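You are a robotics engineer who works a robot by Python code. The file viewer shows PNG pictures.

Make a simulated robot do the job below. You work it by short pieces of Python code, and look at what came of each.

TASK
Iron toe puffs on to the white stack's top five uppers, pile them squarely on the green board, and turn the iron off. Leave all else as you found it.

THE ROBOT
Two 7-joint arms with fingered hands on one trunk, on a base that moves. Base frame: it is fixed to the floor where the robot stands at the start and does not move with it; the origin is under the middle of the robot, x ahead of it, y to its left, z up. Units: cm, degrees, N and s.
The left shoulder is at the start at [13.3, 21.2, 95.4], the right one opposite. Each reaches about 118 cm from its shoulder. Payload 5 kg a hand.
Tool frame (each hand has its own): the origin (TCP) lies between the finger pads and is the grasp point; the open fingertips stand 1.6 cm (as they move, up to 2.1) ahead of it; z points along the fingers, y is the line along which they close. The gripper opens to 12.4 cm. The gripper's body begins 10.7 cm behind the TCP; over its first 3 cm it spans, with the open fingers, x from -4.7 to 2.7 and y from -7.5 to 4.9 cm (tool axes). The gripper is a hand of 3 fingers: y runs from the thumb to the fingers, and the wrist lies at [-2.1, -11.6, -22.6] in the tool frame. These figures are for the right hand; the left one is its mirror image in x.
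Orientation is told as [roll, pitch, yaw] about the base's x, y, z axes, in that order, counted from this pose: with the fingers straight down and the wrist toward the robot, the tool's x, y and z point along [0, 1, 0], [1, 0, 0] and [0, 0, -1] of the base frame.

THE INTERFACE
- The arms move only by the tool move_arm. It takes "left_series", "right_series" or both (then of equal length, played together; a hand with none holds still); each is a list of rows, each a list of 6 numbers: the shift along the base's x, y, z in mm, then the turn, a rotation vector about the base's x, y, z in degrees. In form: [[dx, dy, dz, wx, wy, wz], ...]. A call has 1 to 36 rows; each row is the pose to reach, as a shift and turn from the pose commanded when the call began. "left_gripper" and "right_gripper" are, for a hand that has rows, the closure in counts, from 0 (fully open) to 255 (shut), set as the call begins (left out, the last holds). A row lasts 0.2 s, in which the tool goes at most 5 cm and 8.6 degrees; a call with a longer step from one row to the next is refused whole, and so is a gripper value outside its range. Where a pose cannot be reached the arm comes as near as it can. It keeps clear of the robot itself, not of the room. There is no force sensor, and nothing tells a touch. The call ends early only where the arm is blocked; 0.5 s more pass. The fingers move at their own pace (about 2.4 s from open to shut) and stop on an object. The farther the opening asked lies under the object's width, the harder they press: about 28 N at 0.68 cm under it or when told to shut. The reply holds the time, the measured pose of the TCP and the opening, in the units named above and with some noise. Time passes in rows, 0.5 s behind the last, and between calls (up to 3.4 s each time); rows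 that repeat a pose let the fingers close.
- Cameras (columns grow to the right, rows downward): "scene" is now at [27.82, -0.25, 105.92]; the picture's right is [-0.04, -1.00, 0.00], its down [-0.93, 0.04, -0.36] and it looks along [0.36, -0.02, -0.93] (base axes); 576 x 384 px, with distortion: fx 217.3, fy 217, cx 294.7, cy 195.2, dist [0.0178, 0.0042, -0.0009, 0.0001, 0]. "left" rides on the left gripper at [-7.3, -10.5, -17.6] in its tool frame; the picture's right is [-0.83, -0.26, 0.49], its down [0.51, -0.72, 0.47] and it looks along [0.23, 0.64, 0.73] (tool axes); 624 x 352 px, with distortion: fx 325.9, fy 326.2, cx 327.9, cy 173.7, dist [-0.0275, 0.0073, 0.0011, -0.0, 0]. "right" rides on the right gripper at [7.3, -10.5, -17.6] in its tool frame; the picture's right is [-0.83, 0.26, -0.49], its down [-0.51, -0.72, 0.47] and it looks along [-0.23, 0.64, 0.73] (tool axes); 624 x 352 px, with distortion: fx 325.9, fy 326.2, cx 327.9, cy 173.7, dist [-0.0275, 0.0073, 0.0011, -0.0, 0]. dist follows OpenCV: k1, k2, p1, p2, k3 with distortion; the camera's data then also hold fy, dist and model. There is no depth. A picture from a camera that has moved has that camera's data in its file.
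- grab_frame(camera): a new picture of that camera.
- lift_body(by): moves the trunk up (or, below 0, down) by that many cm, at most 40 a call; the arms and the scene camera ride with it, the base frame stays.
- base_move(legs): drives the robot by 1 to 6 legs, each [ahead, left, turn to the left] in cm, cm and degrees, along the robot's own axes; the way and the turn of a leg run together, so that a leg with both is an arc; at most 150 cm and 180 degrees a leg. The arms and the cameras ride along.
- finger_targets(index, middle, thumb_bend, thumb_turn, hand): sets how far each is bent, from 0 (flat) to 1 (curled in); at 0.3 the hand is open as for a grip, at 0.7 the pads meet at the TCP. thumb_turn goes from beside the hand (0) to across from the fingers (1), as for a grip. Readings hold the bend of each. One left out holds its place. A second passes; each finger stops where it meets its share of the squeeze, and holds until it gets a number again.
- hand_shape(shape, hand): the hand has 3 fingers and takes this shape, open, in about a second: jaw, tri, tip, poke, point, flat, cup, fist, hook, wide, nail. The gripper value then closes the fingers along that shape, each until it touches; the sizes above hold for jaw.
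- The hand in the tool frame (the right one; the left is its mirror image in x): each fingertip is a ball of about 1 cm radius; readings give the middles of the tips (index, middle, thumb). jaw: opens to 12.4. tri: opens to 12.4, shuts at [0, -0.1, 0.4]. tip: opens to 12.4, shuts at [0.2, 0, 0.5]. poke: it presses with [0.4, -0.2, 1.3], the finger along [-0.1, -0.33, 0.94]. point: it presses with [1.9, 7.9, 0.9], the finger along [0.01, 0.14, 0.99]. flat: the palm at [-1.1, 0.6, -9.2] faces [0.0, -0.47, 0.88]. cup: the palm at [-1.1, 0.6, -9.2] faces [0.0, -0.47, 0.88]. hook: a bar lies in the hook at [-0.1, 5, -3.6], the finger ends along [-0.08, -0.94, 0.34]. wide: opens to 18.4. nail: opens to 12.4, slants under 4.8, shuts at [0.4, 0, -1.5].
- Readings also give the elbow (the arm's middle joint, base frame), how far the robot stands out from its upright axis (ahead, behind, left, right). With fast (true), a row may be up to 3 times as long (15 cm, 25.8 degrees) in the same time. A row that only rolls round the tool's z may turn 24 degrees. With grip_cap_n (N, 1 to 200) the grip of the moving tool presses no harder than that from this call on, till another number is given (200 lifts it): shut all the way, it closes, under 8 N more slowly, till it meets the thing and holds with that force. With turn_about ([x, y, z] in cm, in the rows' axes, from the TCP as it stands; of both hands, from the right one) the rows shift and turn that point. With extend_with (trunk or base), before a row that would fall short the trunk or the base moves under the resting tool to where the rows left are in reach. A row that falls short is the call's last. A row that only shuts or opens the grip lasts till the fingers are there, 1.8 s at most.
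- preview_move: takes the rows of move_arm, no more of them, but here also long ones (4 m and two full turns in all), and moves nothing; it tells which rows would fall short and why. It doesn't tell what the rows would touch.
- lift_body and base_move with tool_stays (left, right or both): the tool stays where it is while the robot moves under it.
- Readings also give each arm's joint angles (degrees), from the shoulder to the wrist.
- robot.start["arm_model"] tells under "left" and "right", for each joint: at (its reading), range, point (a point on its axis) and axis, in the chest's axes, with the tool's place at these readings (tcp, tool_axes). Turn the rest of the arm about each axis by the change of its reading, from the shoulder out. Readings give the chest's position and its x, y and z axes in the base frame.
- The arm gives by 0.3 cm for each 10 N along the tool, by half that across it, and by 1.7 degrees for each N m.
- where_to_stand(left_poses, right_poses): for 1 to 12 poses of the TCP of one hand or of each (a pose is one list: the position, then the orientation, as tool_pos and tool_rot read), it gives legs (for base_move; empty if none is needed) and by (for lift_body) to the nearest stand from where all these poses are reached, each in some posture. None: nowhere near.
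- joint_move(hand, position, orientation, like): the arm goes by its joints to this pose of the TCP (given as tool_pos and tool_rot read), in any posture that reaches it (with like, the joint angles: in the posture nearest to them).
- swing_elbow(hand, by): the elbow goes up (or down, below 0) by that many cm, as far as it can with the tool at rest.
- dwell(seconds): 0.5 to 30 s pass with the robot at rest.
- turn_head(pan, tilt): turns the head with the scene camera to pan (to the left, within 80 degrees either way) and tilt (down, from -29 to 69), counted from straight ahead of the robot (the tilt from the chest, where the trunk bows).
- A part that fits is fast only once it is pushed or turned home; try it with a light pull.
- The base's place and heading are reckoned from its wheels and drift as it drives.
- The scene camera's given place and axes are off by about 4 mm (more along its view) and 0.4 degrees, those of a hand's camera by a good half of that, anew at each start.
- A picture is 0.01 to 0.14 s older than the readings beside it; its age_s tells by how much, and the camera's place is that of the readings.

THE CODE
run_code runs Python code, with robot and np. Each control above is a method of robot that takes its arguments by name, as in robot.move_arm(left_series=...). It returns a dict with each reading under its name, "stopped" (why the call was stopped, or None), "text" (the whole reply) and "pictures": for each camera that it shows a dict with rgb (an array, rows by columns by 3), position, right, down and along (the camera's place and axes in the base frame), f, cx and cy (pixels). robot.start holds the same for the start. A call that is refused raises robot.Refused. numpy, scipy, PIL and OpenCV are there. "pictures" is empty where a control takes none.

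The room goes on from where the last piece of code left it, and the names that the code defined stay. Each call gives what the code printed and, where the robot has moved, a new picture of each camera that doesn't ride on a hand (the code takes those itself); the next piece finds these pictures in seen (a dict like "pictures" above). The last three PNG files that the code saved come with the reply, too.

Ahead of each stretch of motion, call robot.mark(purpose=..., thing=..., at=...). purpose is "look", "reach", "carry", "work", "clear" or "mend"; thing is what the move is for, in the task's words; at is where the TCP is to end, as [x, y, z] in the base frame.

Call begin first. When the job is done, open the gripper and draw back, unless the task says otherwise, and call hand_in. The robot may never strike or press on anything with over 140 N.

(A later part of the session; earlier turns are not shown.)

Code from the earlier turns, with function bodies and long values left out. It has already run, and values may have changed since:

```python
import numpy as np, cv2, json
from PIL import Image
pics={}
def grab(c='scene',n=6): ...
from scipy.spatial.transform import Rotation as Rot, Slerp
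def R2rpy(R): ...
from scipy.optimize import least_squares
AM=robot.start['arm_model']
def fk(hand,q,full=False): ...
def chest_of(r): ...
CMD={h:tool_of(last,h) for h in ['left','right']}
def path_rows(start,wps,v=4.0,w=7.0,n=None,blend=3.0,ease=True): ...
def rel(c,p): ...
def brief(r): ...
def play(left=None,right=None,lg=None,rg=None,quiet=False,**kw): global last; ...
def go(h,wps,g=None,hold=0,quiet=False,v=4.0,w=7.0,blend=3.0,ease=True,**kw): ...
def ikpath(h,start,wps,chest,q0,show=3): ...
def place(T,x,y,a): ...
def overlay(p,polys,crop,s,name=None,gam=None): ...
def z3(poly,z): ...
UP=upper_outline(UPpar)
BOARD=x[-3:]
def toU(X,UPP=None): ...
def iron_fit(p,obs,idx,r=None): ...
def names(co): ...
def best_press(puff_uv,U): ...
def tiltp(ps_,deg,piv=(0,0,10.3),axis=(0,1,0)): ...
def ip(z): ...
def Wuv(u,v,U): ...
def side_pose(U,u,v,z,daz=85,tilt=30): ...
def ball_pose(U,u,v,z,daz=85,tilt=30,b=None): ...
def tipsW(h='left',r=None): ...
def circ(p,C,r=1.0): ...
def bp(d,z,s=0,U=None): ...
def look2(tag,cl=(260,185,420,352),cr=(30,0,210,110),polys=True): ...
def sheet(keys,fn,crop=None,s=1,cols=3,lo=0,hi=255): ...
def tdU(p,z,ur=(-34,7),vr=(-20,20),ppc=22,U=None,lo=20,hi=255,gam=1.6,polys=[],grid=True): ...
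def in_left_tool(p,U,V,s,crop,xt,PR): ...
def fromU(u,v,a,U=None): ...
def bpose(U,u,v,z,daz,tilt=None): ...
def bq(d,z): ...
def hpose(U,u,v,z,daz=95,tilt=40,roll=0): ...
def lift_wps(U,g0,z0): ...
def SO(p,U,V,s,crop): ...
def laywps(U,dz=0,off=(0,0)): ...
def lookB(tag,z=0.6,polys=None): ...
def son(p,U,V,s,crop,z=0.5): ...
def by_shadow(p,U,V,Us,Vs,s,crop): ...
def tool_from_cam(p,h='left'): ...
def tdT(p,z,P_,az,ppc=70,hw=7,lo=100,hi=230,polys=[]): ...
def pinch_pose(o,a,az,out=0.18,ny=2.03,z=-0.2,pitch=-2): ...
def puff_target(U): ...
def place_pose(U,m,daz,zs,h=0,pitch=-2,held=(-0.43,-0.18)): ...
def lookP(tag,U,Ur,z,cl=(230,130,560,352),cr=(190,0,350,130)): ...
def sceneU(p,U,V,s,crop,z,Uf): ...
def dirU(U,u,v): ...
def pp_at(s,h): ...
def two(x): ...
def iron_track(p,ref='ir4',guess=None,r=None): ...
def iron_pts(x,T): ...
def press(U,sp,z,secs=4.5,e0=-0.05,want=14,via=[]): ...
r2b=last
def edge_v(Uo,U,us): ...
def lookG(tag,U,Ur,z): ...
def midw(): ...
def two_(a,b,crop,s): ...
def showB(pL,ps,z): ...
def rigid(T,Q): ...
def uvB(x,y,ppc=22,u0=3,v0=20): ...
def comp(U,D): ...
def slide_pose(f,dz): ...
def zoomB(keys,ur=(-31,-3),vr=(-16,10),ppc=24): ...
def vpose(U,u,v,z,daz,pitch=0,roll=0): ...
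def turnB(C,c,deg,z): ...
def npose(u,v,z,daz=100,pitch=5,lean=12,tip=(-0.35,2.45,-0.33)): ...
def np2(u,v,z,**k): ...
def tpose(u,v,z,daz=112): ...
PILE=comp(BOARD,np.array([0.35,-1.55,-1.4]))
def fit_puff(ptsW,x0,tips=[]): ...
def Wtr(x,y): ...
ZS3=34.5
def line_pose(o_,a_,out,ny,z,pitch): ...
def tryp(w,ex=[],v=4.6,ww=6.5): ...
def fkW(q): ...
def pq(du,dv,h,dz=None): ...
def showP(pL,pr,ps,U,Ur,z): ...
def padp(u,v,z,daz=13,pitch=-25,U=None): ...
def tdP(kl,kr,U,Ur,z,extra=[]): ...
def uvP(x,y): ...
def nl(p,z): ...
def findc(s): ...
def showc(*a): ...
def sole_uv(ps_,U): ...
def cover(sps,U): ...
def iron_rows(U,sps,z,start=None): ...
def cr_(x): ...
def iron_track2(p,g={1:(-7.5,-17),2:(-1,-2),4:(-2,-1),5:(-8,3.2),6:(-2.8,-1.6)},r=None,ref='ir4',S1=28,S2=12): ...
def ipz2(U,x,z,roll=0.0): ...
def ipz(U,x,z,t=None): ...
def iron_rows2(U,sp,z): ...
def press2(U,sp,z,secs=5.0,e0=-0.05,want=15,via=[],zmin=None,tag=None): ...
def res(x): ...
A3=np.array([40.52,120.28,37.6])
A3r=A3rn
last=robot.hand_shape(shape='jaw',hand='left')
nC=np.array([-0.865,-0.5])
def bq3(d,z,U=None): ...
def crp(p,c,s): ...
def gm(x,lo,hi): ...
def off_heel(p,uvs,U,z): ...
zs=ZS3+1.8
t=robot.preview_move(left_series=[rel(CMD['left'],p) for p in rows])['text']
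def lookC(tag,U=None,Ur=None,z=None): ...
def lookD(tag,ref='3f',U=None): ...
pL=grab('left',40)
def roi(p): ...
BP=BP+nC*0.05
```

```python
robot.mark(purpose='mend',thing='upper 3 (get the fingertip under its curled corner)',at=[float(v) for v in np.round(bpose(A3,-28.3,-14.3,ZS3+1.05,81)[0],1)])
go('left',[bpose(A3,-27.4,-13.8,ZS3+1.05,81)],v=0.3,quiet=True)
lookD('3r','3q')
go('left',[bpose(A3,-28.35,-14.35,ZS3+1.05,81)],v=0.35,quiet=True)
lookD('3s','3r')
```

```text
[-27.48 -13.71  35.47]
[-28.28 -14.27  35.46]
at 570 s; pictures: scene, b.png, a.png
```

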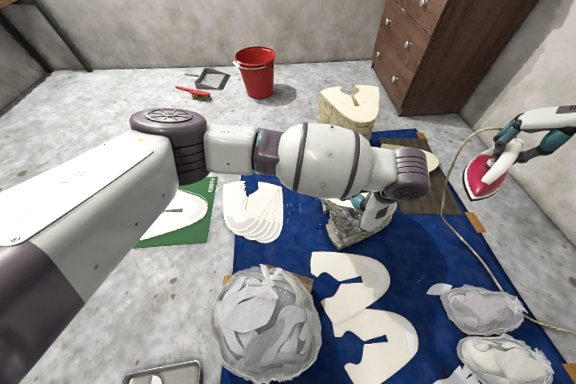

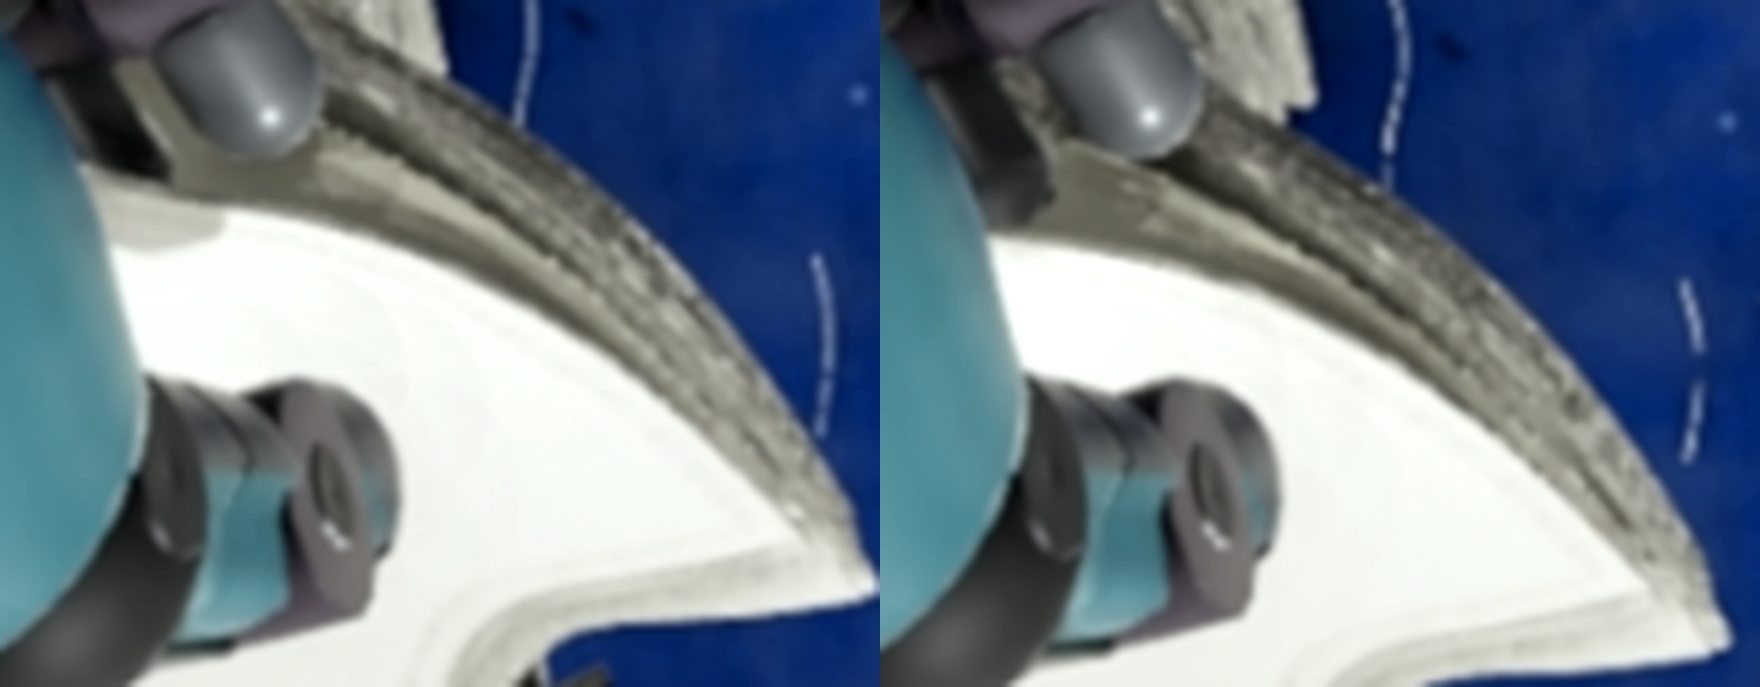

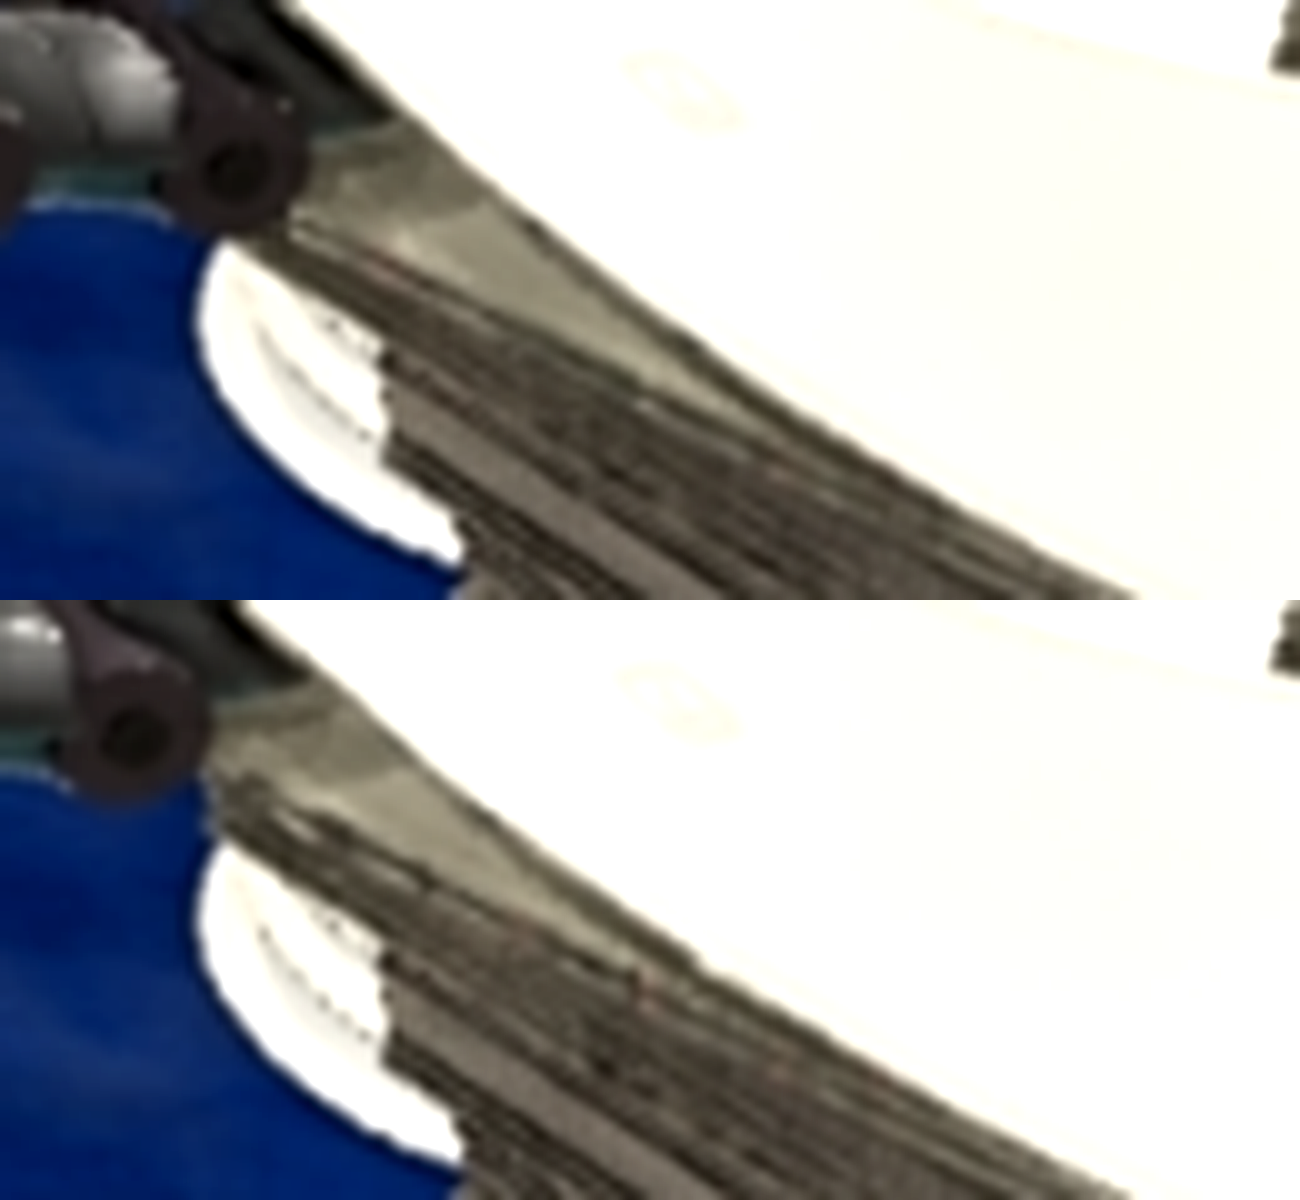

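```python
robot.mark(purpose='reach',thing='upper 3',at=[float(v) for v in np.round(bpose(A3,-6.8,-5.3,ZS3+1.75,95)[0],1)])
w1=[bpose(A3,-27.5,-13.85,ZS3+1.2,81),bpose(A3,-26.4,-13.3,zs-0.15,82),bpose(A3,-25.0,-12.6,zs,84)]
w2=[bpose(A3,-21.6,-11.2,zs,88),bpose(A3,-14.9,-8.75,zs,92),bpose(A3,-7.1,-5.4,zs-0.05,95)]
rows=path_rows(CMD['left'],w1,v=0.6,blend=0.4)[:-1]; rows+=path_rows(rows[-1],w2,v=1.7,blend=1)
play(left=rows)
print(np.round([toU(t,A3) for t in tipsW()],2))
lookG('3x',A3,A3r,ZS3)
b3=grab('right',40); pics['rg3x']=b3
Image.fromarray(np.vstack([np.hstack([gm(crp(pics[k],(150,35,250,95),8),30,230),gm(crp(pics[k],(265,55,335,115),8),30,250)]) for k in ('rg2','rg3','rg3x')])).save('a.png')
```

```text
left [36.24, 111.83, 38.46] [-0.2, 49.9, -47.6] w 3.12 q [120.4, -15.3, -90.2, 40.7, 63.2, -83.8, -74.1] cmd-err [0.02 0.23 0.02]
right [66.02, 98.98, 51.1] [0.1, 0.0, 135.0] w 0.82 q [-48.0, 104.3, 85.1, 86.7, 117.2, -52.6, -50.2] cmd-err [ 0.02 -0.02  0.1 ]
t 574.2 base [8.23, 22.49, 85.6] chest [9.42, 37.62, 84.92] stopped None
[[-9.28 -5.41 36.24]
 [-7.   -5.21 36.25]
 [-8.68 -2.25 40.31]]
at 574 s; pictures: scene, b.png, a.png
```

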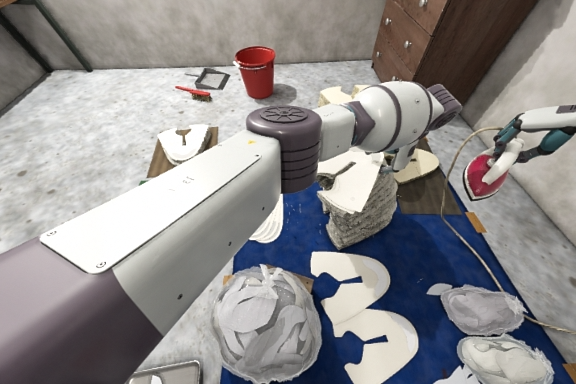

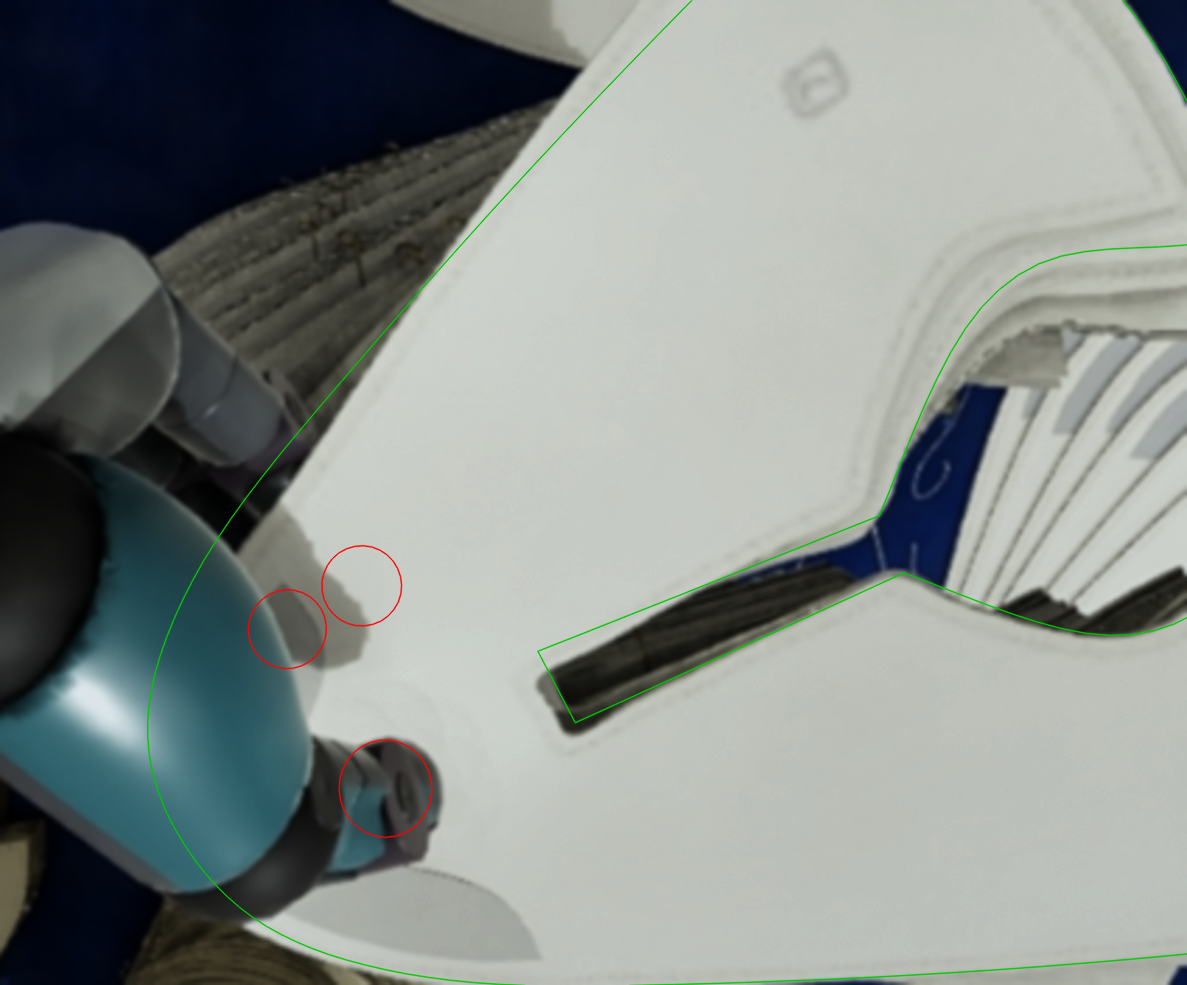

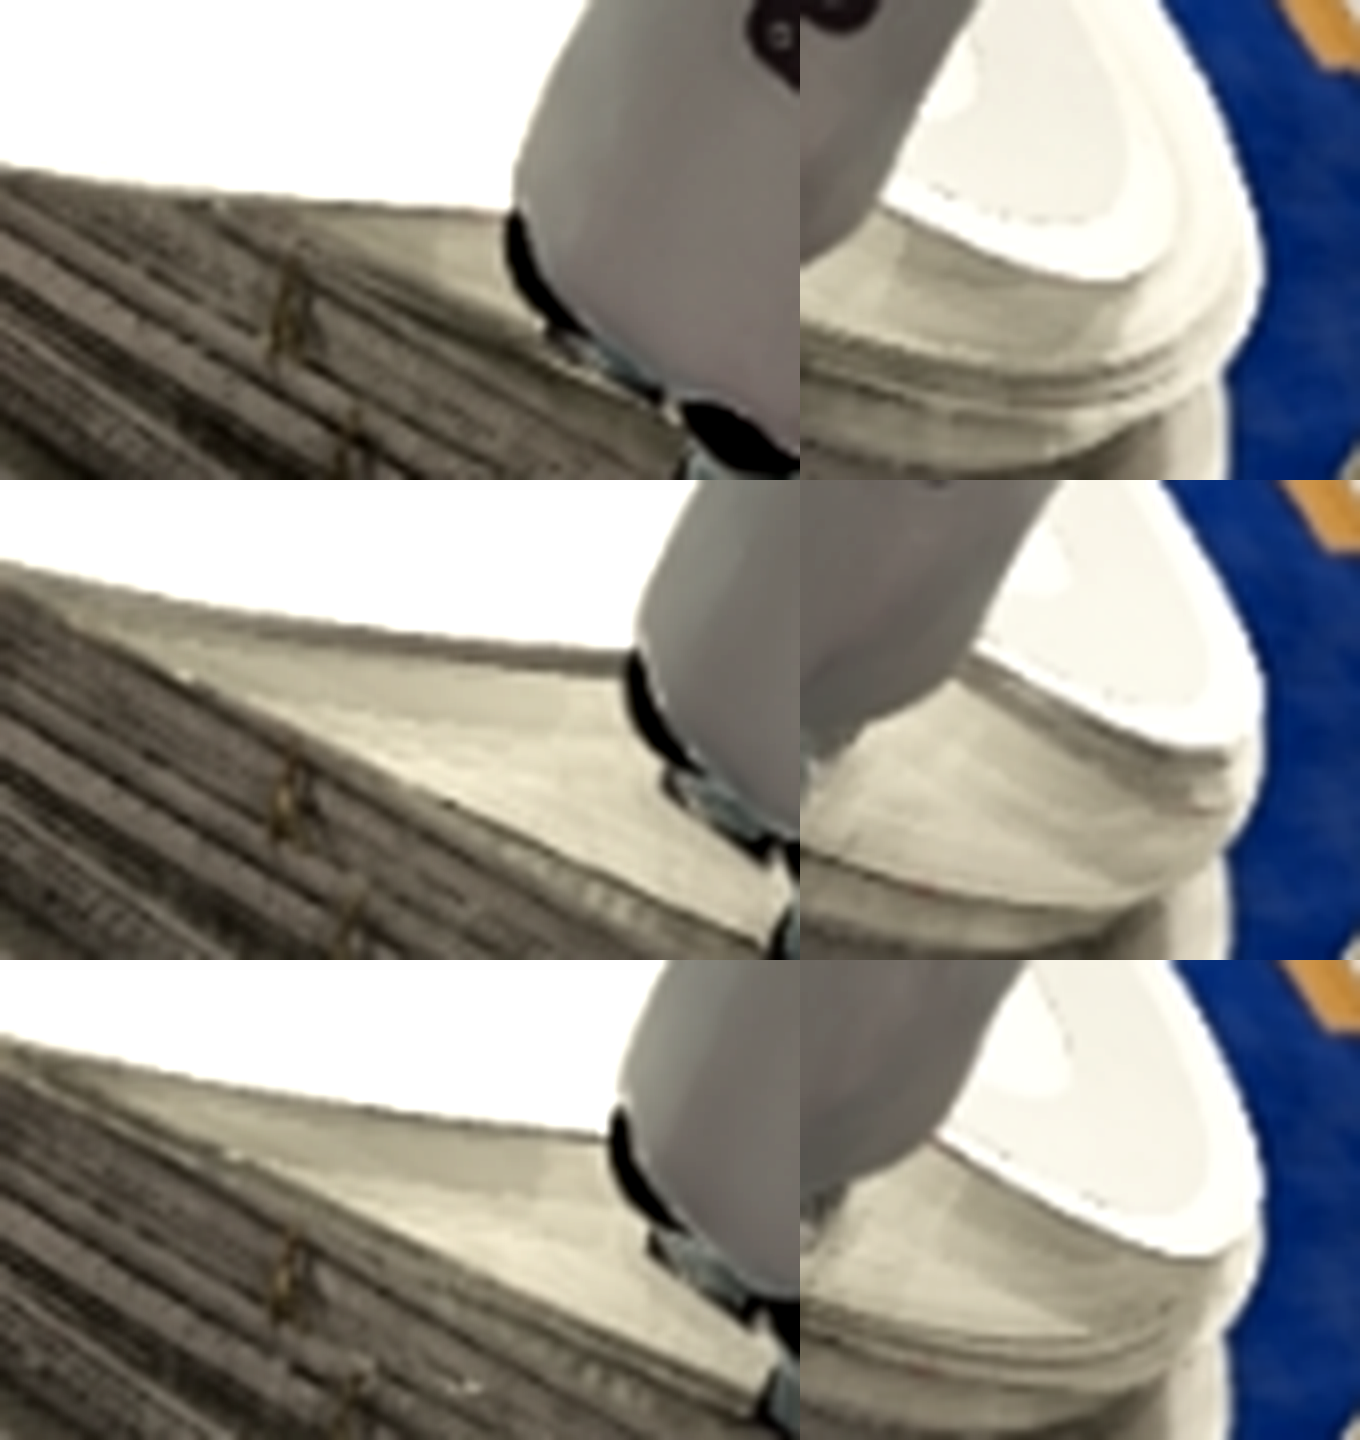

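```python
def g_(k): 
    x=pics[k]['rgb'].astype(float).mean(2); return np.clip((x-40)/(np.percentile(x[200:300,450:600],60)-40),0,1.1)/1.1
a,b=g_('g2'),g_('g3x'); im=(np.dstack([a,b,b])*255).astype(np.uint8)
Image.fromarray(im).crop((240,0,624,352)).resize((1344,1232),Image.BICUBIC).save('a.png')
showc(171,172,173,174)
```

```text
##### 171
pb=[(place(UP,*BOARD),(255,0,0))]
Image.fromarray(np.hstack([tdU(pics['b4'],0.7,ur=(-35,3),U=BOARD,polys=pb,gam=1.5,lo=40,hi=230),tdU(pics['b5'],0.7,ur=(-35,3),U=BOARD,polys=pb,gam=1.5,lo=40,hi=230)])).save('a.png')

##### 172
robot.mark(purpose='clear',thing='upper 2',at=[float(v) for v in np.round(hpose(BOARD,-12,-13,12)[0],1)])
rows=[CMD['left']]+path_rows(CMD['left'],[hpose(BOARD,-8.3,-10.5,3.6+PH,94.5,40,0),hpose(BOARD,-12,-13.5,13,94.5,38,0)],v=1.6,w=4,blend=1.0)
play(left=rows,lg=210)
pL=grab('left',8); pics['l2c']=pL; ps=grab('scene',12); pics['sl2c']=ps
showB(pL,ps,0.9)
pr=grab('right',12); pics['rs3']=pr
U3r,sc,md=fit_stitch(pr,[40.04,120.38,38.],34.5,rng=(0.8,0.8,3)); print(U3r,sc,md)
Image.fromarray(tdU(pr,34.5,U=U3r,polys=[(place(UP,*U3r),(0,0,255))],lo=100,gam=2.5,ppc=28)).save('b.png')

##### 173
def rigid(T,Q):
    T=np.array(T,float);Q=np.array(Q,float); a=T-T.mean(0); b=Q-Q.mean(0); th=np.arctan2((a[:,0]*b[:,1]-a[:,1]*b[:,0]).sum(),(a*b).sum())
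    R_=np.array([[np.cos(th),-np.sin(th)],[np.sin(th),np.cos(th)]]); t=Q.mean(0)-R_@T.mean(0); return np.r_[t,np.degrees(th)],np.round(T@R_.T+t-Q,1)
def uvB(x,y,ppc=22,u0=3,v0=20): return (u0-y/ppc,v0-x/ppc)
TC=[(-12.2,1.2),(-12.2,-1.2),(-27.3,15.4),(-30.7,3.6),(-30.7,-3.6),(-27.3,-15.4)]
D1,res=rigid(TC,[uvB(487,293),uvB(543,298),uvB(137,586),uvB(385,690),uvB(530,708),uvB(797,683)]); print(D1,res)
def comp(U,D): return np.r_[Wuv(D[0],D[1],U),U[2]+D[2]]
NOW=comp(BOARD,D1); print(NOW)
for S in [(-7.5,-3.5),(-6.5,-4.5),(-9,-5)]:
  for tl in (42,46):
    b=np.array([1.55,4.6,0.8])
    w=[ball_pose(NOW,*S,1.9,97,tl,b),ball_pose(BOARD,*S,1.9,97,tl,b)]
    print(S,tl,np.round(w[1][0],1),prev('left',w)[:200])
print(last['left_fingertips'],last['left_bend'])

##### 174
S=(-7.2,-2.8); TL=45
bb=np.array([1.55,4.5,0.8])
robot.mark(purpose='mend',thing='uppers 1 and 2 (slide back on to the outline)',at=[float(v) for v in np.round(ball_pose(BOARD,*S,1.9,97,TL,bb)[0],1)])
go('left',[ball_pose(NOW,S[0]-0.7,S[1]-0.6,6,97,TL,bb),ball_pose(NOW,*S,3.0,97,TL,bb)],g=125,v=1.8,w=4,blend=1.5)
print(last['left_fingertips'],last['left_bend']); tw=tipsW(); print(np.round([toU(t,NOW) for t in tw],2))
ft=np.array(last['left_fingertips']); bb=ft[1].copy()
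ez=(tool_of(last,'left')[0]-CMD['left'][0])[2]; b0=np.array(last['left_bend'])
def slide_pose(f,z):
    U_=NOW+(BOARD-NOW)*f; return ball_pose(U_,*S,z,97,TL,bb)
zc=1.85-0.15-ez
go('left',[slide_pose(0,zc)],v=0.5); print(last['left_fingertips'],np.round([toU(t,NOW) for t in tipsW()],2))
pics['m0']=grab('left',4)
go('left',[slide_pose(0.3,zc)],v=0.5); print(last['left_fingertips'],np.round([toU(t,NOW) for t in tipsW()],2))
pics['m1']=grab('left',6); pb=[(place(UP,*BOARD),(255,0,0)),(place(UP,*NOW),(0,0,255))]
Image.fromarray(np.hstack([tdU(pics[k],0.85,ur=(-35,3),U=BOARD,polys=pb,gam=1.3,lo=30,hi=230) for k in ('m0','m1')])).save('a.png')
at 574 s; pictures: a.png
```

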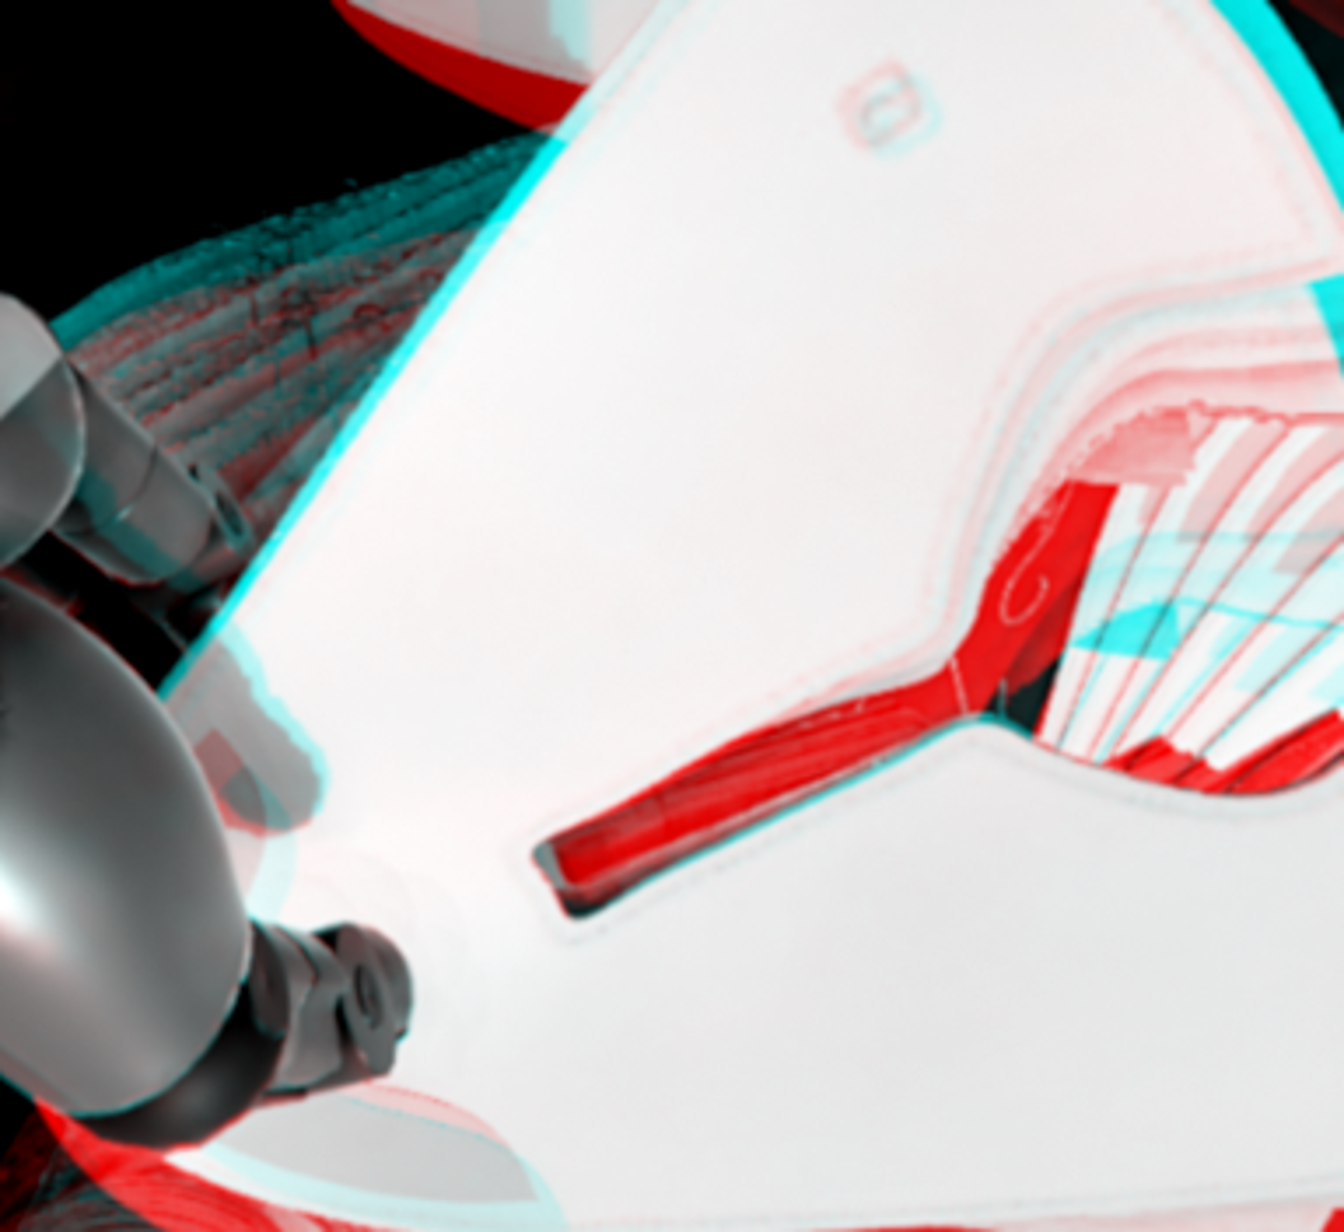

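```python
g0=toU(CMD['left'][0],A3); print(np.round(g0,2))
PH=0.44
HANG=hpose(PILE,-25.8,9.2,30.3+PH,100,32,33)
wps=lift_wps(A3,g0,ZS3)+midw()+[hpose(PILE,-24,8.5,37,100,32,33),HANG]
rows=path_rows(CMD['left'],wps,v=5,w=8,ease=False)
t=robot.preview_move(left_series=[rel(CMD['left'],p) for p in rows])['text']; print(len(rows),t[:300]); assert t.startswith('every')
go('left',[(CMD['left'][0]+[0,0,-0.5],CMD['left'][1])],g=255,hold=3,v=0.3,grip_cap_n=8)
print(last['left_fingertips'])
pL=grab('left',6); pics['c3']=pL
robot.mark(purpose='carry',thing='upper 3',at=[float(v) for v in np.round(hpose(PILE,-8.7,-4.7,5.2,94.5,40,0)[0],1)])
rows=path_rows(CMD['left'],wps[:-1],v=3.4,w=5,blend=4)[:-1]
rows+=path_rows(rows[-1],wps[-1:],v=1.6,w=4)
play(left=rows)
pics['h3']=grab('left',4); pics['sh3']=grab('scene',14); pics['rs4']=grab('right',12)
Image.fromarray(np.vstack([two_('c2','c3',(250,0,624,352),2.2),two_('h2','h3',(250,0,624,352),2.2)])).save('b.png')
Image.fromarray(two_('sh2','sh3',(100,150,210,250),8)).save('a.png')
overlay(pics['rs4'],[(z3(place(UP,*A3r),ZS3-0.2),(0,200,0))],(50,0,350,140),4.5,'c.png',gam=1.2)
```

```text
[-8.71 -4.25 38.44]
27 left hand would fall short: row 27 (row 27: joint 7 at its end (1 is at the shoulder); short by 1.2 cm and 0.0 degrees; another posture of the arm reaches the last pose; with extend_with the robot looks for a place from which the rows are in reach)
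left fingertips at the last pose, as now bent (base
Traceback (most recent call last):
  File "code299", line 6, in <module>
    t=robot.preview_move(left_series=[rel(CMD['left'],p) for p in rows])['text']; print(len(rows),t[:300]); assert t.startswith('every')
                                                                                                                   ~~~~~~~~~~~~^^^^^^^^^
AssertionError
at 574 s; pictures: scene
```

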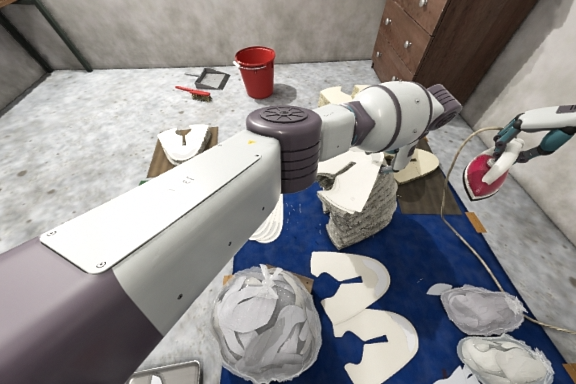

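```python
print(BOARD,PILE,last['left_joint angles'],r2b['left_joint angles'])
LAYA=[(-25.8,8.6,27.0,100,32,33),(-26.5,3.5,24.6,102,22,45),(-27.2,-1.5,21.8,102,13,54),(-21.8,-3.2,19.6,101,12,55),(-16.0,-4.0,16.4,98,14,50),(-12.6,-4.3,14.3,96,17,45),(-10.3,-4.5,10.8,95,22,35),(-8.9,-4.6,6.8,94.5,31,17)]
q0=np.array(last['left_joint angles']); ch=chest_of(last)
LW=[hpose(PILE,u,v,z+PH,a_,t_,r_) for u,v,z,a_,t_,r_ in LAYA]
ikpath('left',CMD['left'],wps+LW,ch,q0,show=5)
for U_ in (BOARD,PILE):
    w=lift_wps(A3,g0,ZS3)+midw()+[hpose(U_,-24,8.5,37,100,32,33),hpose(U_,-25.8,9.2,30.3+PH,100,32,33)]
    rows=path_rows(CMD['left'],w,v=5,w=8,ease=False)+[hpose(U_,u,v,z+PH,a_,t_,r_) for u,v,z,a_,t_,r_ in LAYA]
    print(len(rows),robot.preview_move(left_series=[rel(CMD['left'],p) for p in rows])['text'].split('\n')[0][:200])
```

```text
[-36.5  115.2    5.05] [-36.02 113.69   3.65] [120.4, -15.3, -90.2, 40.7, 63.2, -83.8, -74.1] [142.6, 9.8, -112.3, 117.1, -107.7, 74.3, 117.9]
0 [ 35. 111.  41.] [ 10.  50. -35.] [122.  -9. -89.  53.  60. -84. -63.] err 0.0 0.0 dq 12 el [ 3. 84. 71.]
5 [ 27. 110.  62.] [41. 45.  3.] [132.   7. -83.  86.  52. -94. -34.] err 0.0 0.0 dq 3 el [-10.  88.  79.]
10 [  5. 108.  64.] [41. 45. -6.] [131.  36. -79. 111.  57. -89. -47.] err 0.0 0.0 dq 6 el [-34.  83.  79.]
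15 [-18. 111.  57.] [ 41.  45. -15.] [123.  62. -79. 113.  62. -67. -74.] err 0.0 0.0 dq 6 el [-50.  69.  78.]
20 [-40. 116.  47.] [ 41.  45. -22.] [ 116.   72.  -81.   92.   81.  -47. -114.] err 0.0 0.0 dq 9 el [-55.  61.  77.]
25 [-61. 121.  36.] [ 41.  45. -25.] [ 106.   62.  -72.   48.  111.  -48. -167.] err 0.0 0.0 dq 12 el [-50.  66.  71.]
30 [-63. 112.  23.] [70. 37.  3.] [  57.   48.   -2.   59.   90.  -39. -169.] err 1.9 6.2 dq 11 el [-46.  52.  52.]
35 [-47. 109.  12.] [ 59.  48. -16.] [  58.   50.  -29.   65.   89.  -26. -169.] err 0.5 1.8 dq 11 el [-46.  52.  53.]
38 [-45. 109.   7.] [ 26.  55. -51.] [  69.   48.  -43.   59.   69.  -35. -161.] err 0.0 0.0 dq 8 el [-44.  58.  53.]
35 left hand would fall short: row 27, 28, 29, 30, 31, 32, 33, 34 (row 27: joint 7 at its end (1 is at the shoulder); short by 2.0 cm and 0.0 degrees; another posture of the arm reaches the last pose; wi
35 left hand would fall short: row 27, 28, 29, 30, 31, 32, 33, 34 (row 27: joint 7 at its end (1 is at the shoulder); short by 1.2 cm and 0.0 degrees; another posture of the arm reaches the last pose; wi
at 574 s; pictures: scene
```

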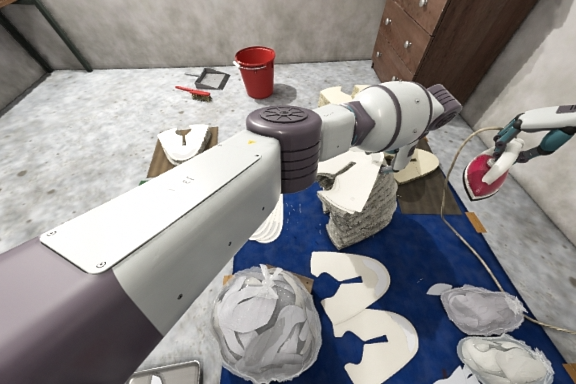

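```python
def ik3(P,R,q3,q0,ch,hand='left'):
    cp,cR=ch; Pc=cR.T@(P-cp); Rc=cR.T@R
    def f(x):
        q=np.r_[x[:2],q3,x[2:]]; p,Rt=fk(hand,q); return np.r_[p-Pc,Rot.from_matrix(Rt@Rc.T).as_rotvec()*30]
    s=least_squares(f,np.r_[q0[:2],q0[3:]]); return np.r_[s.x[:2],q3,s.x[2:]],np.linalg.norm(s.fun)
print(AM['left']['range'])
for nm,p in [('hang',HANG),('lay2',LW[2]),('lay4',LW[4]),('final',hpose(PILE,-8.7,-4.7,5.2,94.5,40,0))]:
    q=np.array([106,62,-72,48,111,-48,-167.])
    for q3 in (-110,-90,-70,-40,-10,20,50):
        q,e=ik3(*p,q3,q,ch); print(nm,np.round(q),round(e,1),'el',np.round(ch[1]@fk('left',q,True)[2][3]+ch[0]))
```

```text
[[-66.0, 170.0], [-23.0, 147.0], [-147.0, 147.0], [2.0, 144.0], [-164.0, 164.0], [-115.0, 115.0], [-172.0, 172.0]]
hang [ 118.   55. -110.   34.  149.  -43. -186.] 0.0 el [-46.  72.  72.]
hang [ 111.   55.  -90.   34.  132.  -46. -181.] 0.0 el [-47.  70.  70.]
hang [ 104.   55.  -70.   34.  115.  -50. -178.] 0.0 el [-47.  69.  68.]
hang [  95.   51.  -40.   34.   91.  -56. -176.] 0.0 el [-45.  69.  64.]
hang [  90.   44.  -10.   34.   66.  -65. -178.] 0.0 el [-42.  69.  60.]
hang [  91.   35.   20.   34.   38.  -72. -184.] 0.0 el [-38.  72.  58.]
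hang [  97.   28.   50.   34.    7.  -76. -194.] 0.0 el [-33.  75.  59.]
lay2 [ 101.   64. -110.   49.  225.  -35. -245.] 0.0 el [-52.  62.  68.]
lay2 [  90.   65.  -90.   49.  208.  -32. -238.] 0.0 el [-52.  60.  66.]
lay2 [  80.   64.  -70.   49.  190.  -31. -229.] 0.0 el [-52.  58.  64.]
lay2 [  66.   60.  -40.   49.  158.  -31. -213.] 0.0 el [-51.  55.  60.]
lay2 [  59.   50.  -10.   49.  123.  -38. -198.] 0.0 el [-47.  53.  54.]
lay2 [  60.   37.   20.   49.   88.  -52. -192.] 0.0 el [-40.  54.  48.]
lay2 [  70.   25.   50.   49.   56.  -68. -198.] 0.0 el [-33.  61.  45.]
lay4 [  99.   63. -110.   61.   56.   27.  -85.] 0.0 el [-51.  62.  67.]
lay4 [ 87.  64. -90.  61.  39.  22. -76.] 0.0 el [-52.  59.  65.]
lay4 [ 76.  63. -70.  61.  16.  20. -62.] 0.0 el [-52.  57.  62.]
lay4 [ 60.  58. -40.  61. -28.  21. -32.] 0.0 el [-50.  52.  57.]
lay4 [ 52.  46. -10.  61. -69.  31. -11.] 0.0 el [-45.  49.  50.]
lay4 [  53.   29.   20.   61. -101.   50.   -9.] 0.0 el [-35.  50.  43.]
lay4 [  65.   13.   50.   61. -129.   68.  -19.] 0.0 el [-24.  58.  40.]
final [ 102.   48. -110.   54.   89.  -27. -153.] 0.0 el [-43.  71.  63.]
final [  93.   49.  -90.   54.   78.  -34. -155.] 0.0 el [-43.  67.  60.]
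final [  84.   48.  -70.   54.   68.  -40. -158.] 0.0 el [-43.  65.  56.]
final [  72.   42.  -40.   54.   52.  -50. -166.] 0.0 el [-40.  61.  51.]
final [  65.   31.  -10.   54.   34.  -59. -178.] 0.0 el [-34.  58.  45.]
final [  67.   16.   20.   54.   11.  -65. -195.] 0.0 el [-25.  60.  42.]
final [  75.    4.   50.   54.  -12.  -65. -212.] 0.0 el [-16.  65.  42.]
at 574 s; pictures: none, as the robot has not moved
```

```python
def toolW(q): 
    p,Rt=fk('left',q); return ch[1]@p+ch[0],ch[1]@Rt
def flip(q): 
    q=np.array(q,float).copy(); q[4]-=180*np.sign(q[4]); q[5]*=-1; q[6]-=180*np.sign(q[6]); return q
Rh=hpose(PILE,0,0,0,100,32,33)[1]; dn=Rh.T@[0,0,-1]
res_=[]
for x in (-20,-35,-50):
  for y in (98,106,114):
    for z in (47,55):
      for daz in (85,100,115,130):
        R_=hpose(PILE,0,0,0,daz,32,33)[1]
        q,e=ik3(np.array([x,y,z],float),R_,-80,np.array([116,72,-81,92,81,-47,-114.]),ch)
        if e<0.05: res_.append((abs(q[5]),x,y,z,daz,np.round(q).astype(int).tolist()))
res_.sort(key=lambda t:t[0])
for r_ in res_[:14]: print(r_[1:])
print(np.round(hpose(PILE,-24,8.5,37,100,32,33)[0],1),np.round(HANG[0],1))
```

```text
(-50, 98, 47, 100, [106, 96, -80, 107, 94, -37, -131])
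(-50, 98, 47, 115, [106, 94, -80, 110, 75, -39, -101])
(-35, 98, 47, 85, [107, 90, -80, 117, 87, -41, -130])
(-50, 98, 47, 85, [106, 95, -80, 102, 110, -42, -160])
(-35, 98, 47, 100, [107, 89, -80, 120, 69, -42, -101])
(-50, 106, 47, 100, [110, 87, -80, 97, 94, -42, -133])
(-50, 106, 47, 115, [111, 86, -80, 100, 78, -43, -105])
(-35, 106, 47, 85, [112, 82, -80, 106, 90, -45, -133])
(-35, 106, 47, 100, [111, 81, -80, 110, 74, -45, -106])
(-50, 98, 47, 130, [107, 92, -80, 112, 60, -45, -75])
(-50, 114, 47, 115, [114, 77, -80, 88, 81, -46, -110])
(-50, 114, 47, 100, [114, 77, -80, 84, 96, -46, -137])
(-50, 98, 55, 100, [116, 98, -80, 109, 96, -47, -131])
(-50, 106, 47, 85, [111, 86, -80, 91, 109, -47, -159])
[-60.5 120.6  37. ] [-62.4 121.2  30.7]
at 574 s; pictures: none, as the robot has not moved
```

```python
res_=[]
for x in (-25,-38,-50):
  for y in (102,110,118):
    for z in (44,52):
      for daz in (90,100,110):
       for tl,rl in ((20,40),(12,45),(5,40),(12,33)):
        R_=hpose(PILE,0,0,0,daz,tl,rl)[1]
        q,e=ik3(np.array([x,y,z],float),R_,-80,np.array([116,72,-81,92,81,-27,-114.]),ch)
        if e<0.05: res_.append((abs(q[5]),x,y,z,daz,tl,rl,np.round(q).astype(int).tolist()))
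res_.sort(key=lambda t:t[0])
for r_ in res_[:16]: print(r_[1:])
```

```text
(-50, 102, 44, 100, 12, 45, [93, 93, -80, 104, 93, -1, -132])
(-50, 110, 44, 100, 5, 40, [96, 85, -80, 96, 19, -4, -65])
(-38, 102, 44, 90, 12, 45, [94, 90, -80, 112, 58, -5, -102])
(-50, 102, 52, 100, 5, 40, [98, 98, -80, 110, 26, -5, -70])
(-38, 110, 44, 90, 5, 40, [97, 82, -80, 103, 33, -6, -85])
(-50, 118, 44, 100, 5, 40, [102, 77, -80, 85, 85, -6, -132])
(-50, 102, 44, 100, 5, 40, [90, 93, -80, 105, -48, -7, 2])
(-38, 102, 44, 90, 5, 40, [91, 90, -80, 113, -23, -8, -30])
(-50, 110, 44, 100, 12, 45, [99, 85, -80, 95, 102, -8, -141])
(-38, 118, 44, 90, 5, 40, [102, 74, -80, 92, 77, -8, -129])
(-38, 102, 52, 90, 5, 40, [99, 95, -80, 118, 34, -9, -82])
(-50, 110, 52, 100, 5, 40, [104, 90, -80, 101, 66, -9, -110])
(-50, 102, 52, 90, 5, 40, [98, 99, -80, 106, 161, -9, -210])
(-50, 102, 52, 100, 12, 45, [101, 98, -80, 109, 94, -9, -130])
(-50, 102, 44, 90, 5, 40, [90, 93, -80, 101, 27, 10, -79])
(-38, 110, 44, 90, 12, 45, [100, 82, -80, 102, 86, -10, -130])
at 574 s; pictures: none, as the robot has not moved
```

```python
FA=(np.array([-42,110,47.]),hpose(PILE,0,0,0,97,9,43)[1]); FB=(np.array([-55,117.5,41.]),hpose(PILE,0,0,0,100,20,39)[1])
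wps=lift_wps(A3,g0,ZS3)+[(np.array([0,108,64.]),hpose(BOARD,0,0,0,116,30,34)[1]),(np.array([-26,109,55.]),hpose(BOARD,0,0,0,102,17,40)[1]),FA]
qa=ikpath('left',CMD['left'],wps,ch,q0,show=4)
qb,e=ik3(*FB,qa[2],flip(qa),ch); print(np.round(qb),e)
for s_ in np.linspace(0,1,7):
    P_,R_=toolW(qa+(qb-qa)*s_); print(np.round(P_,1),np.round(R2rpy(R_)),round(np.degrees(Rot.from_matrix(R_@FA[1].T).magnitude())))
ikpath('left',FB,[hpose(PILE,-24,8.5,37,100,32,33),HANG]+LW+[hpose(PILE,-8.7,-4.7,5.2,94.5,40,0)],ch,qb,show=2)
rows=path_rows(CMD['left'],wps,v=5,w=8,ease=False)
print(robot.preview_move(left_series=[rel(CMD['left'],p) for p in rows])['text'][:200])
```

```text
0 [ 35. 111.  41.] [ 10.  50. -35.] [122.  -9. -89.  53.  60. -84. -62.] err 0.0 0.0 dq 12 el [ 3. 84. 71.]
4 [ 28. 111.  58.] [40. 46.  2.] [130.   6. -85.  84.  51. -91. -34.] err 0.0 0.0 dq 5 el [-9. 88. 77.]
8 [ 14. 109.  65.] [42. 46. -1.] [132.  24. -81. 103.  54. -93. -39.] err 0.0 0.0 dq 6 el [-24.  87.  80.]
12 [ -5. 108.  62.] [48. 46. -5.] [128.  51. -80. 119.  52. -79. -54.] err 0.0 0.0 dq 7 el [-44.  76.  78.]
16 [-24. 109.  56.] [63. 47. -2.] [119.  75. -84. 121.  44. -48. -71.] err 0.0 0.0 dq 9 el [-56.  59.  79.]
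20 [-42. 110.  47.] [77. 46.  1.] [113.  85. -92. 104.  48. -10. -89.] err 0.0 0.0 dq 10 el [-58.  51.  80.]
[115.  75. -92.  74. -62.  24.  22.] 3.0420309754479203e-14
[-42. 110.  47.] [77. 46.  1.] 0
[-44.  113.2  48.5] [84. 44.  7.] 6
[-45.2 115.6  49.2] [87. 42.  8.] 8
[-46.2 117.1  48.5] [86. 41.  5.] 8
[-47.7 117.9  46.6] [81. 42.  0.] 6
[-50.5 118.   43.9] [71. 44. -5.] 5
[-55.  117.5  41. ] [60. 47. -9.] 12
0 [-58. 119.  39.] [ 49.  46. -19.] [115.  69. -91.  62. -60.  35.  16.] err 0.0 0.0 dq 12 el [-53.  63.  76.]
2 [-62. 121.  31.] [ 41.  45. -26.] [110.  57. -87.  37. -52.  46.   2.] err 0.0 0.0 dq 11 el [-48.  69.  70.]
4 [-63. 118.  26.] [ 52.  44. -14.] [ 99.  59. -79.  40. -42.  37.  -6.] err 0.0 0.0 dq 7 el [-49.  66.  67.]
6 [-63. 113.  23.] [69. 38.  2.] [ 78.  62. -57.  48. -21.  30. -27.] err 0.0 0.0 dq 13 el [-51.  58.  63.]
8 [-58. 109.  20.] [75. 35.  6.] [ 63.  60. -44.  56. -11.  25. -41.] err 0.0 0.0 dq 5 el [-51.  53.  59.]
10 [-50. 109.  15.] [68. 41. -4.] [ 68.  60. -55.  62. -19.  17. -37.] err 0.0 0.0 dq 9 el [-51.  55.  59.]
12 [-46. 109.  11.] [ 53.  50. -22.] [ 87.  59. -86.  62. -30.  10. -23.] err 0.0 0.0 dq 17 el [-49.  61.  62.]
14 [-45. 109.   8.] [ 31.  55. -45.] [ 107.   52. -122.   60.  -35.    7.   -8.] err 0.0 0.0 dq 17 el [-45.  70.  66.]
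16 [-44. 108.   6.] [  9.  53. -71.] [ 116.   43. -144.   56.  -41.    9.    5.] err 0.0 0.0 dq 8 el [-40.  76.  67.]
17 [-44. 108.   5.] [  0.  50. -82.] [ 116.   41. -144.   54.  -57.   15.   16.] err 0.0 0.1 dq 16 el [-39.  77.  67.]
every row is in reach
left fingertips at the last pose, as now bent (base frame): [[-40.9, 110.4, 44.5], [-39.3, 111.0, 46.0], [-43.9, 110.3, 48.7]]
at 574 s; pictures: scene
```

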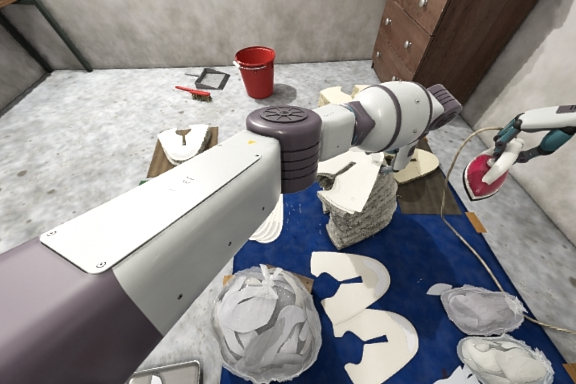

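```python
go('left',[(CMD['left'][0]+[0,0,-0.5],CMD['left'][1])],g=255,hold=3,v=0.3,grip_cap_n=8)
print(last['left_fingertips'])
pL=grab('left',6); pics['c3']=pL
robot.mark(purpose='carry',thing='upper 3',at=[float(v) for v in np.round(hpose(PILE,-8.7,-4.7,5.2,94.5,40,0)[0],1)])
play(left=path_rows(CMD['left'],wps,v=3.4,w=5,blend=4))
pics['f3']=grab('left',2)
qa=np.array(last['left_joint angles']); ch=chest_of(last)
qb,e=ik3(*FB,qa[2],np.array([115,75,-92,74,-62,24,22.]),ch); print(np.round(qb),e)
dev=[(np.round(toolW(qa+(qb-qa)*s_)[0],1).tolist(),round(np.degrees(Rot.from_matrix(toolW(qa+(qb-qa)*s_)[1]@FA[1].T).magnitude()))) for s_ in np.linspace(0,1,5)]; print(dev)
assert qb[5]>0 and max(d[1] for d in dev)<25
last=robot.joint_move(hand='left',position=[float(v) for v in FB[0]],orientation=[float(v) for v in R2rpy(FB[1])],like=[float(v) for v in qb]); CMD['left']=FB; brief(last)
rows=path_rows(CMD['left'],[hpose(PILE,-24,8.5,37,100,30,34),HANG],v=1.8,w=4)
t=robot.preview_move(left_series=[rel(CMD['left'],p) for p in rows+LW+[hpose(PILE,-8.7,-4.7,5.2,94.5,40,0)]])['text']; print(len(rows),t[:300]); assert t.startswith('every')
play(left=rows)
pics['h3']=grab('left',4); pics['sh3']=grab('scene',14); pics['rs4']=grab('right',12)
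Image.fromarray(np.vstack([two_('c2','c3',(250,0,624,352),2.2),two_('h2','h3',(250,0,624,352),2.2)])).save('b.png')
Image.fromarray(two_('sh2','sh3',(100,150,210,250),8)).save('a.png')
overlay(pics['rs4'],[(z3(place(UP,*A3r),ZS3-0.2),(0,200,0))],(50,0,350,140),4.5,'c.png',gam=1.2)
```

```text
left [36.19, 111.65, 37.77] [-0.1, 50.0, -47.6] w 0.0 q [120.1, -15.3, -90.3, 40.5, 62.9, -83.4, -74.1] cmd-err [-0.03  0.05 -0.17]
right [66.03, 98.98, 51.1] [0.1, 0.0, 135.0] w 0.82 q [-48.0, 104.3, 85.1, 86.7, 117.3, -52.6, -50.3] cmd-err [ 0.03 -0.02  0.1 ]
t 577.2 base [8.23, 22.49, 85.6] chest [9.42, 37.62, 84.92] stopped None
[[-0.78, 0.53, 0.55], [1.59, 0.33, 0.56], [0.04, -1.25, 0.45]]
left [-42.17, 110.08, 46.82] [76.5, 46.2, 0.9] w 0.0 q [111.4, 84.8, -90.9, 103.5, 50.1, -10.4, -91.7] cmd-err [-0.17  0.08 -0.18]
right [66.03, 98.98, 51.1] [0.1, 0.0, 135.0] w 0.82 q [-48.0, 104.3, 85.1, 86.7, 117.3, -52.5, -50.3] cmd-err [ 0.03 -0.02  0.1 ]
t 584.2 base [8.23, 22.49, 85.6] chest [9.42, 37.61, 84.97] stopped None
[114.  75. -91.  74. -63.  24.  22.] 3.4481123626480598e-12
[([-42.2, 110.1, 46.9], 0), ([-44.9, 114.7, 49.1], 7), ([-46.3, 117.3, 48.7], 9), ([-48.9, 118.2, 45.5], 5), ([-55.0, 117.5, 41.0], 12)]
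Traceback (most recent call last):
  File "code306", line 11, in <module>
    last=robot.joint_move(hand='left',position=[float(v) for v in FB[0]],orientation=[float(v) for v in R2rpy(FB[1])],like=[float(v) for v in qb]); CMD['left']=FB; brief(last)
Refused: it found no way there; nothing moved
at 585 s; pictures: scene
```

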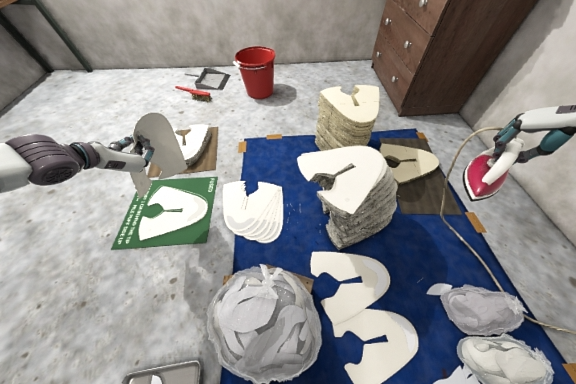

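```python
def rows_from_q(qs,n=200,v=3.0,w=5.0):
    qs=np.array(qs,float); tt=np.linspace(0,len(qs)-1,n); Q=np.array([np.interp(tt,np.arange(len(qs)),qs[:,i]) for i in range(7)]).T
    ps=[toolW(q) for q in Q]; c=[0]
    for a,b,qa_,qb_ in zip(ps[:-1],ps[1:],Q[:-1],Q[1:]):
        c.append(c[-1]+max(np.linalg.norm(b[0]-a[0])/v,np.degrees(Rot.from_matrix(b[1]@a[1].T).magnitude())/w,np.abs(qb_-qa_).max()/14))
    c=np.array(c); N=int(np.ceil(c[-1])); return [ps[int(np.argmin(np.abs(c-c[-1]*k/N)))] for k in range(1,N+1)]
tail=[hpose(PILE,-24,8.5,37,100,30,34),HANG]+LW+[hpose(PILE,-8.7,-4.7,5.2,94.5,40,0)]
opts={}
opts['lin']=rows_from_q([qa,qb])
qm=qa+(qb-qa)*0.2; qm[4:]=[qa[4]-5,10,qa[6]+5]; opts['cross']=rows_from_q([qa,qm,qb])
qm2=qa+(qb-qa)*0.2; qm2[4:]=[qa[4]-5,16,qa[6]+5]; opts['cross16']=rows_from_q([qa,qm2,qb])
qm3=qa+(qb-qa)*0.5; qm3[4:]=[-50,-10,8]; opts['late']=rows_from_q([qa,qm3,qb])
for k,r_ in opts.items():
    print(k,len(r_),robot.preview_move(left_series=[rel(CMD['left'],p) for p in r_+tail])['text'].split('\n')[0][:200])
```

```text
lin 9 every row is in reach
cross 13 every row is in reach
cross16 14 every row is in reach
late 13 every row is in reach
at 587 s; pictures: scene
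```

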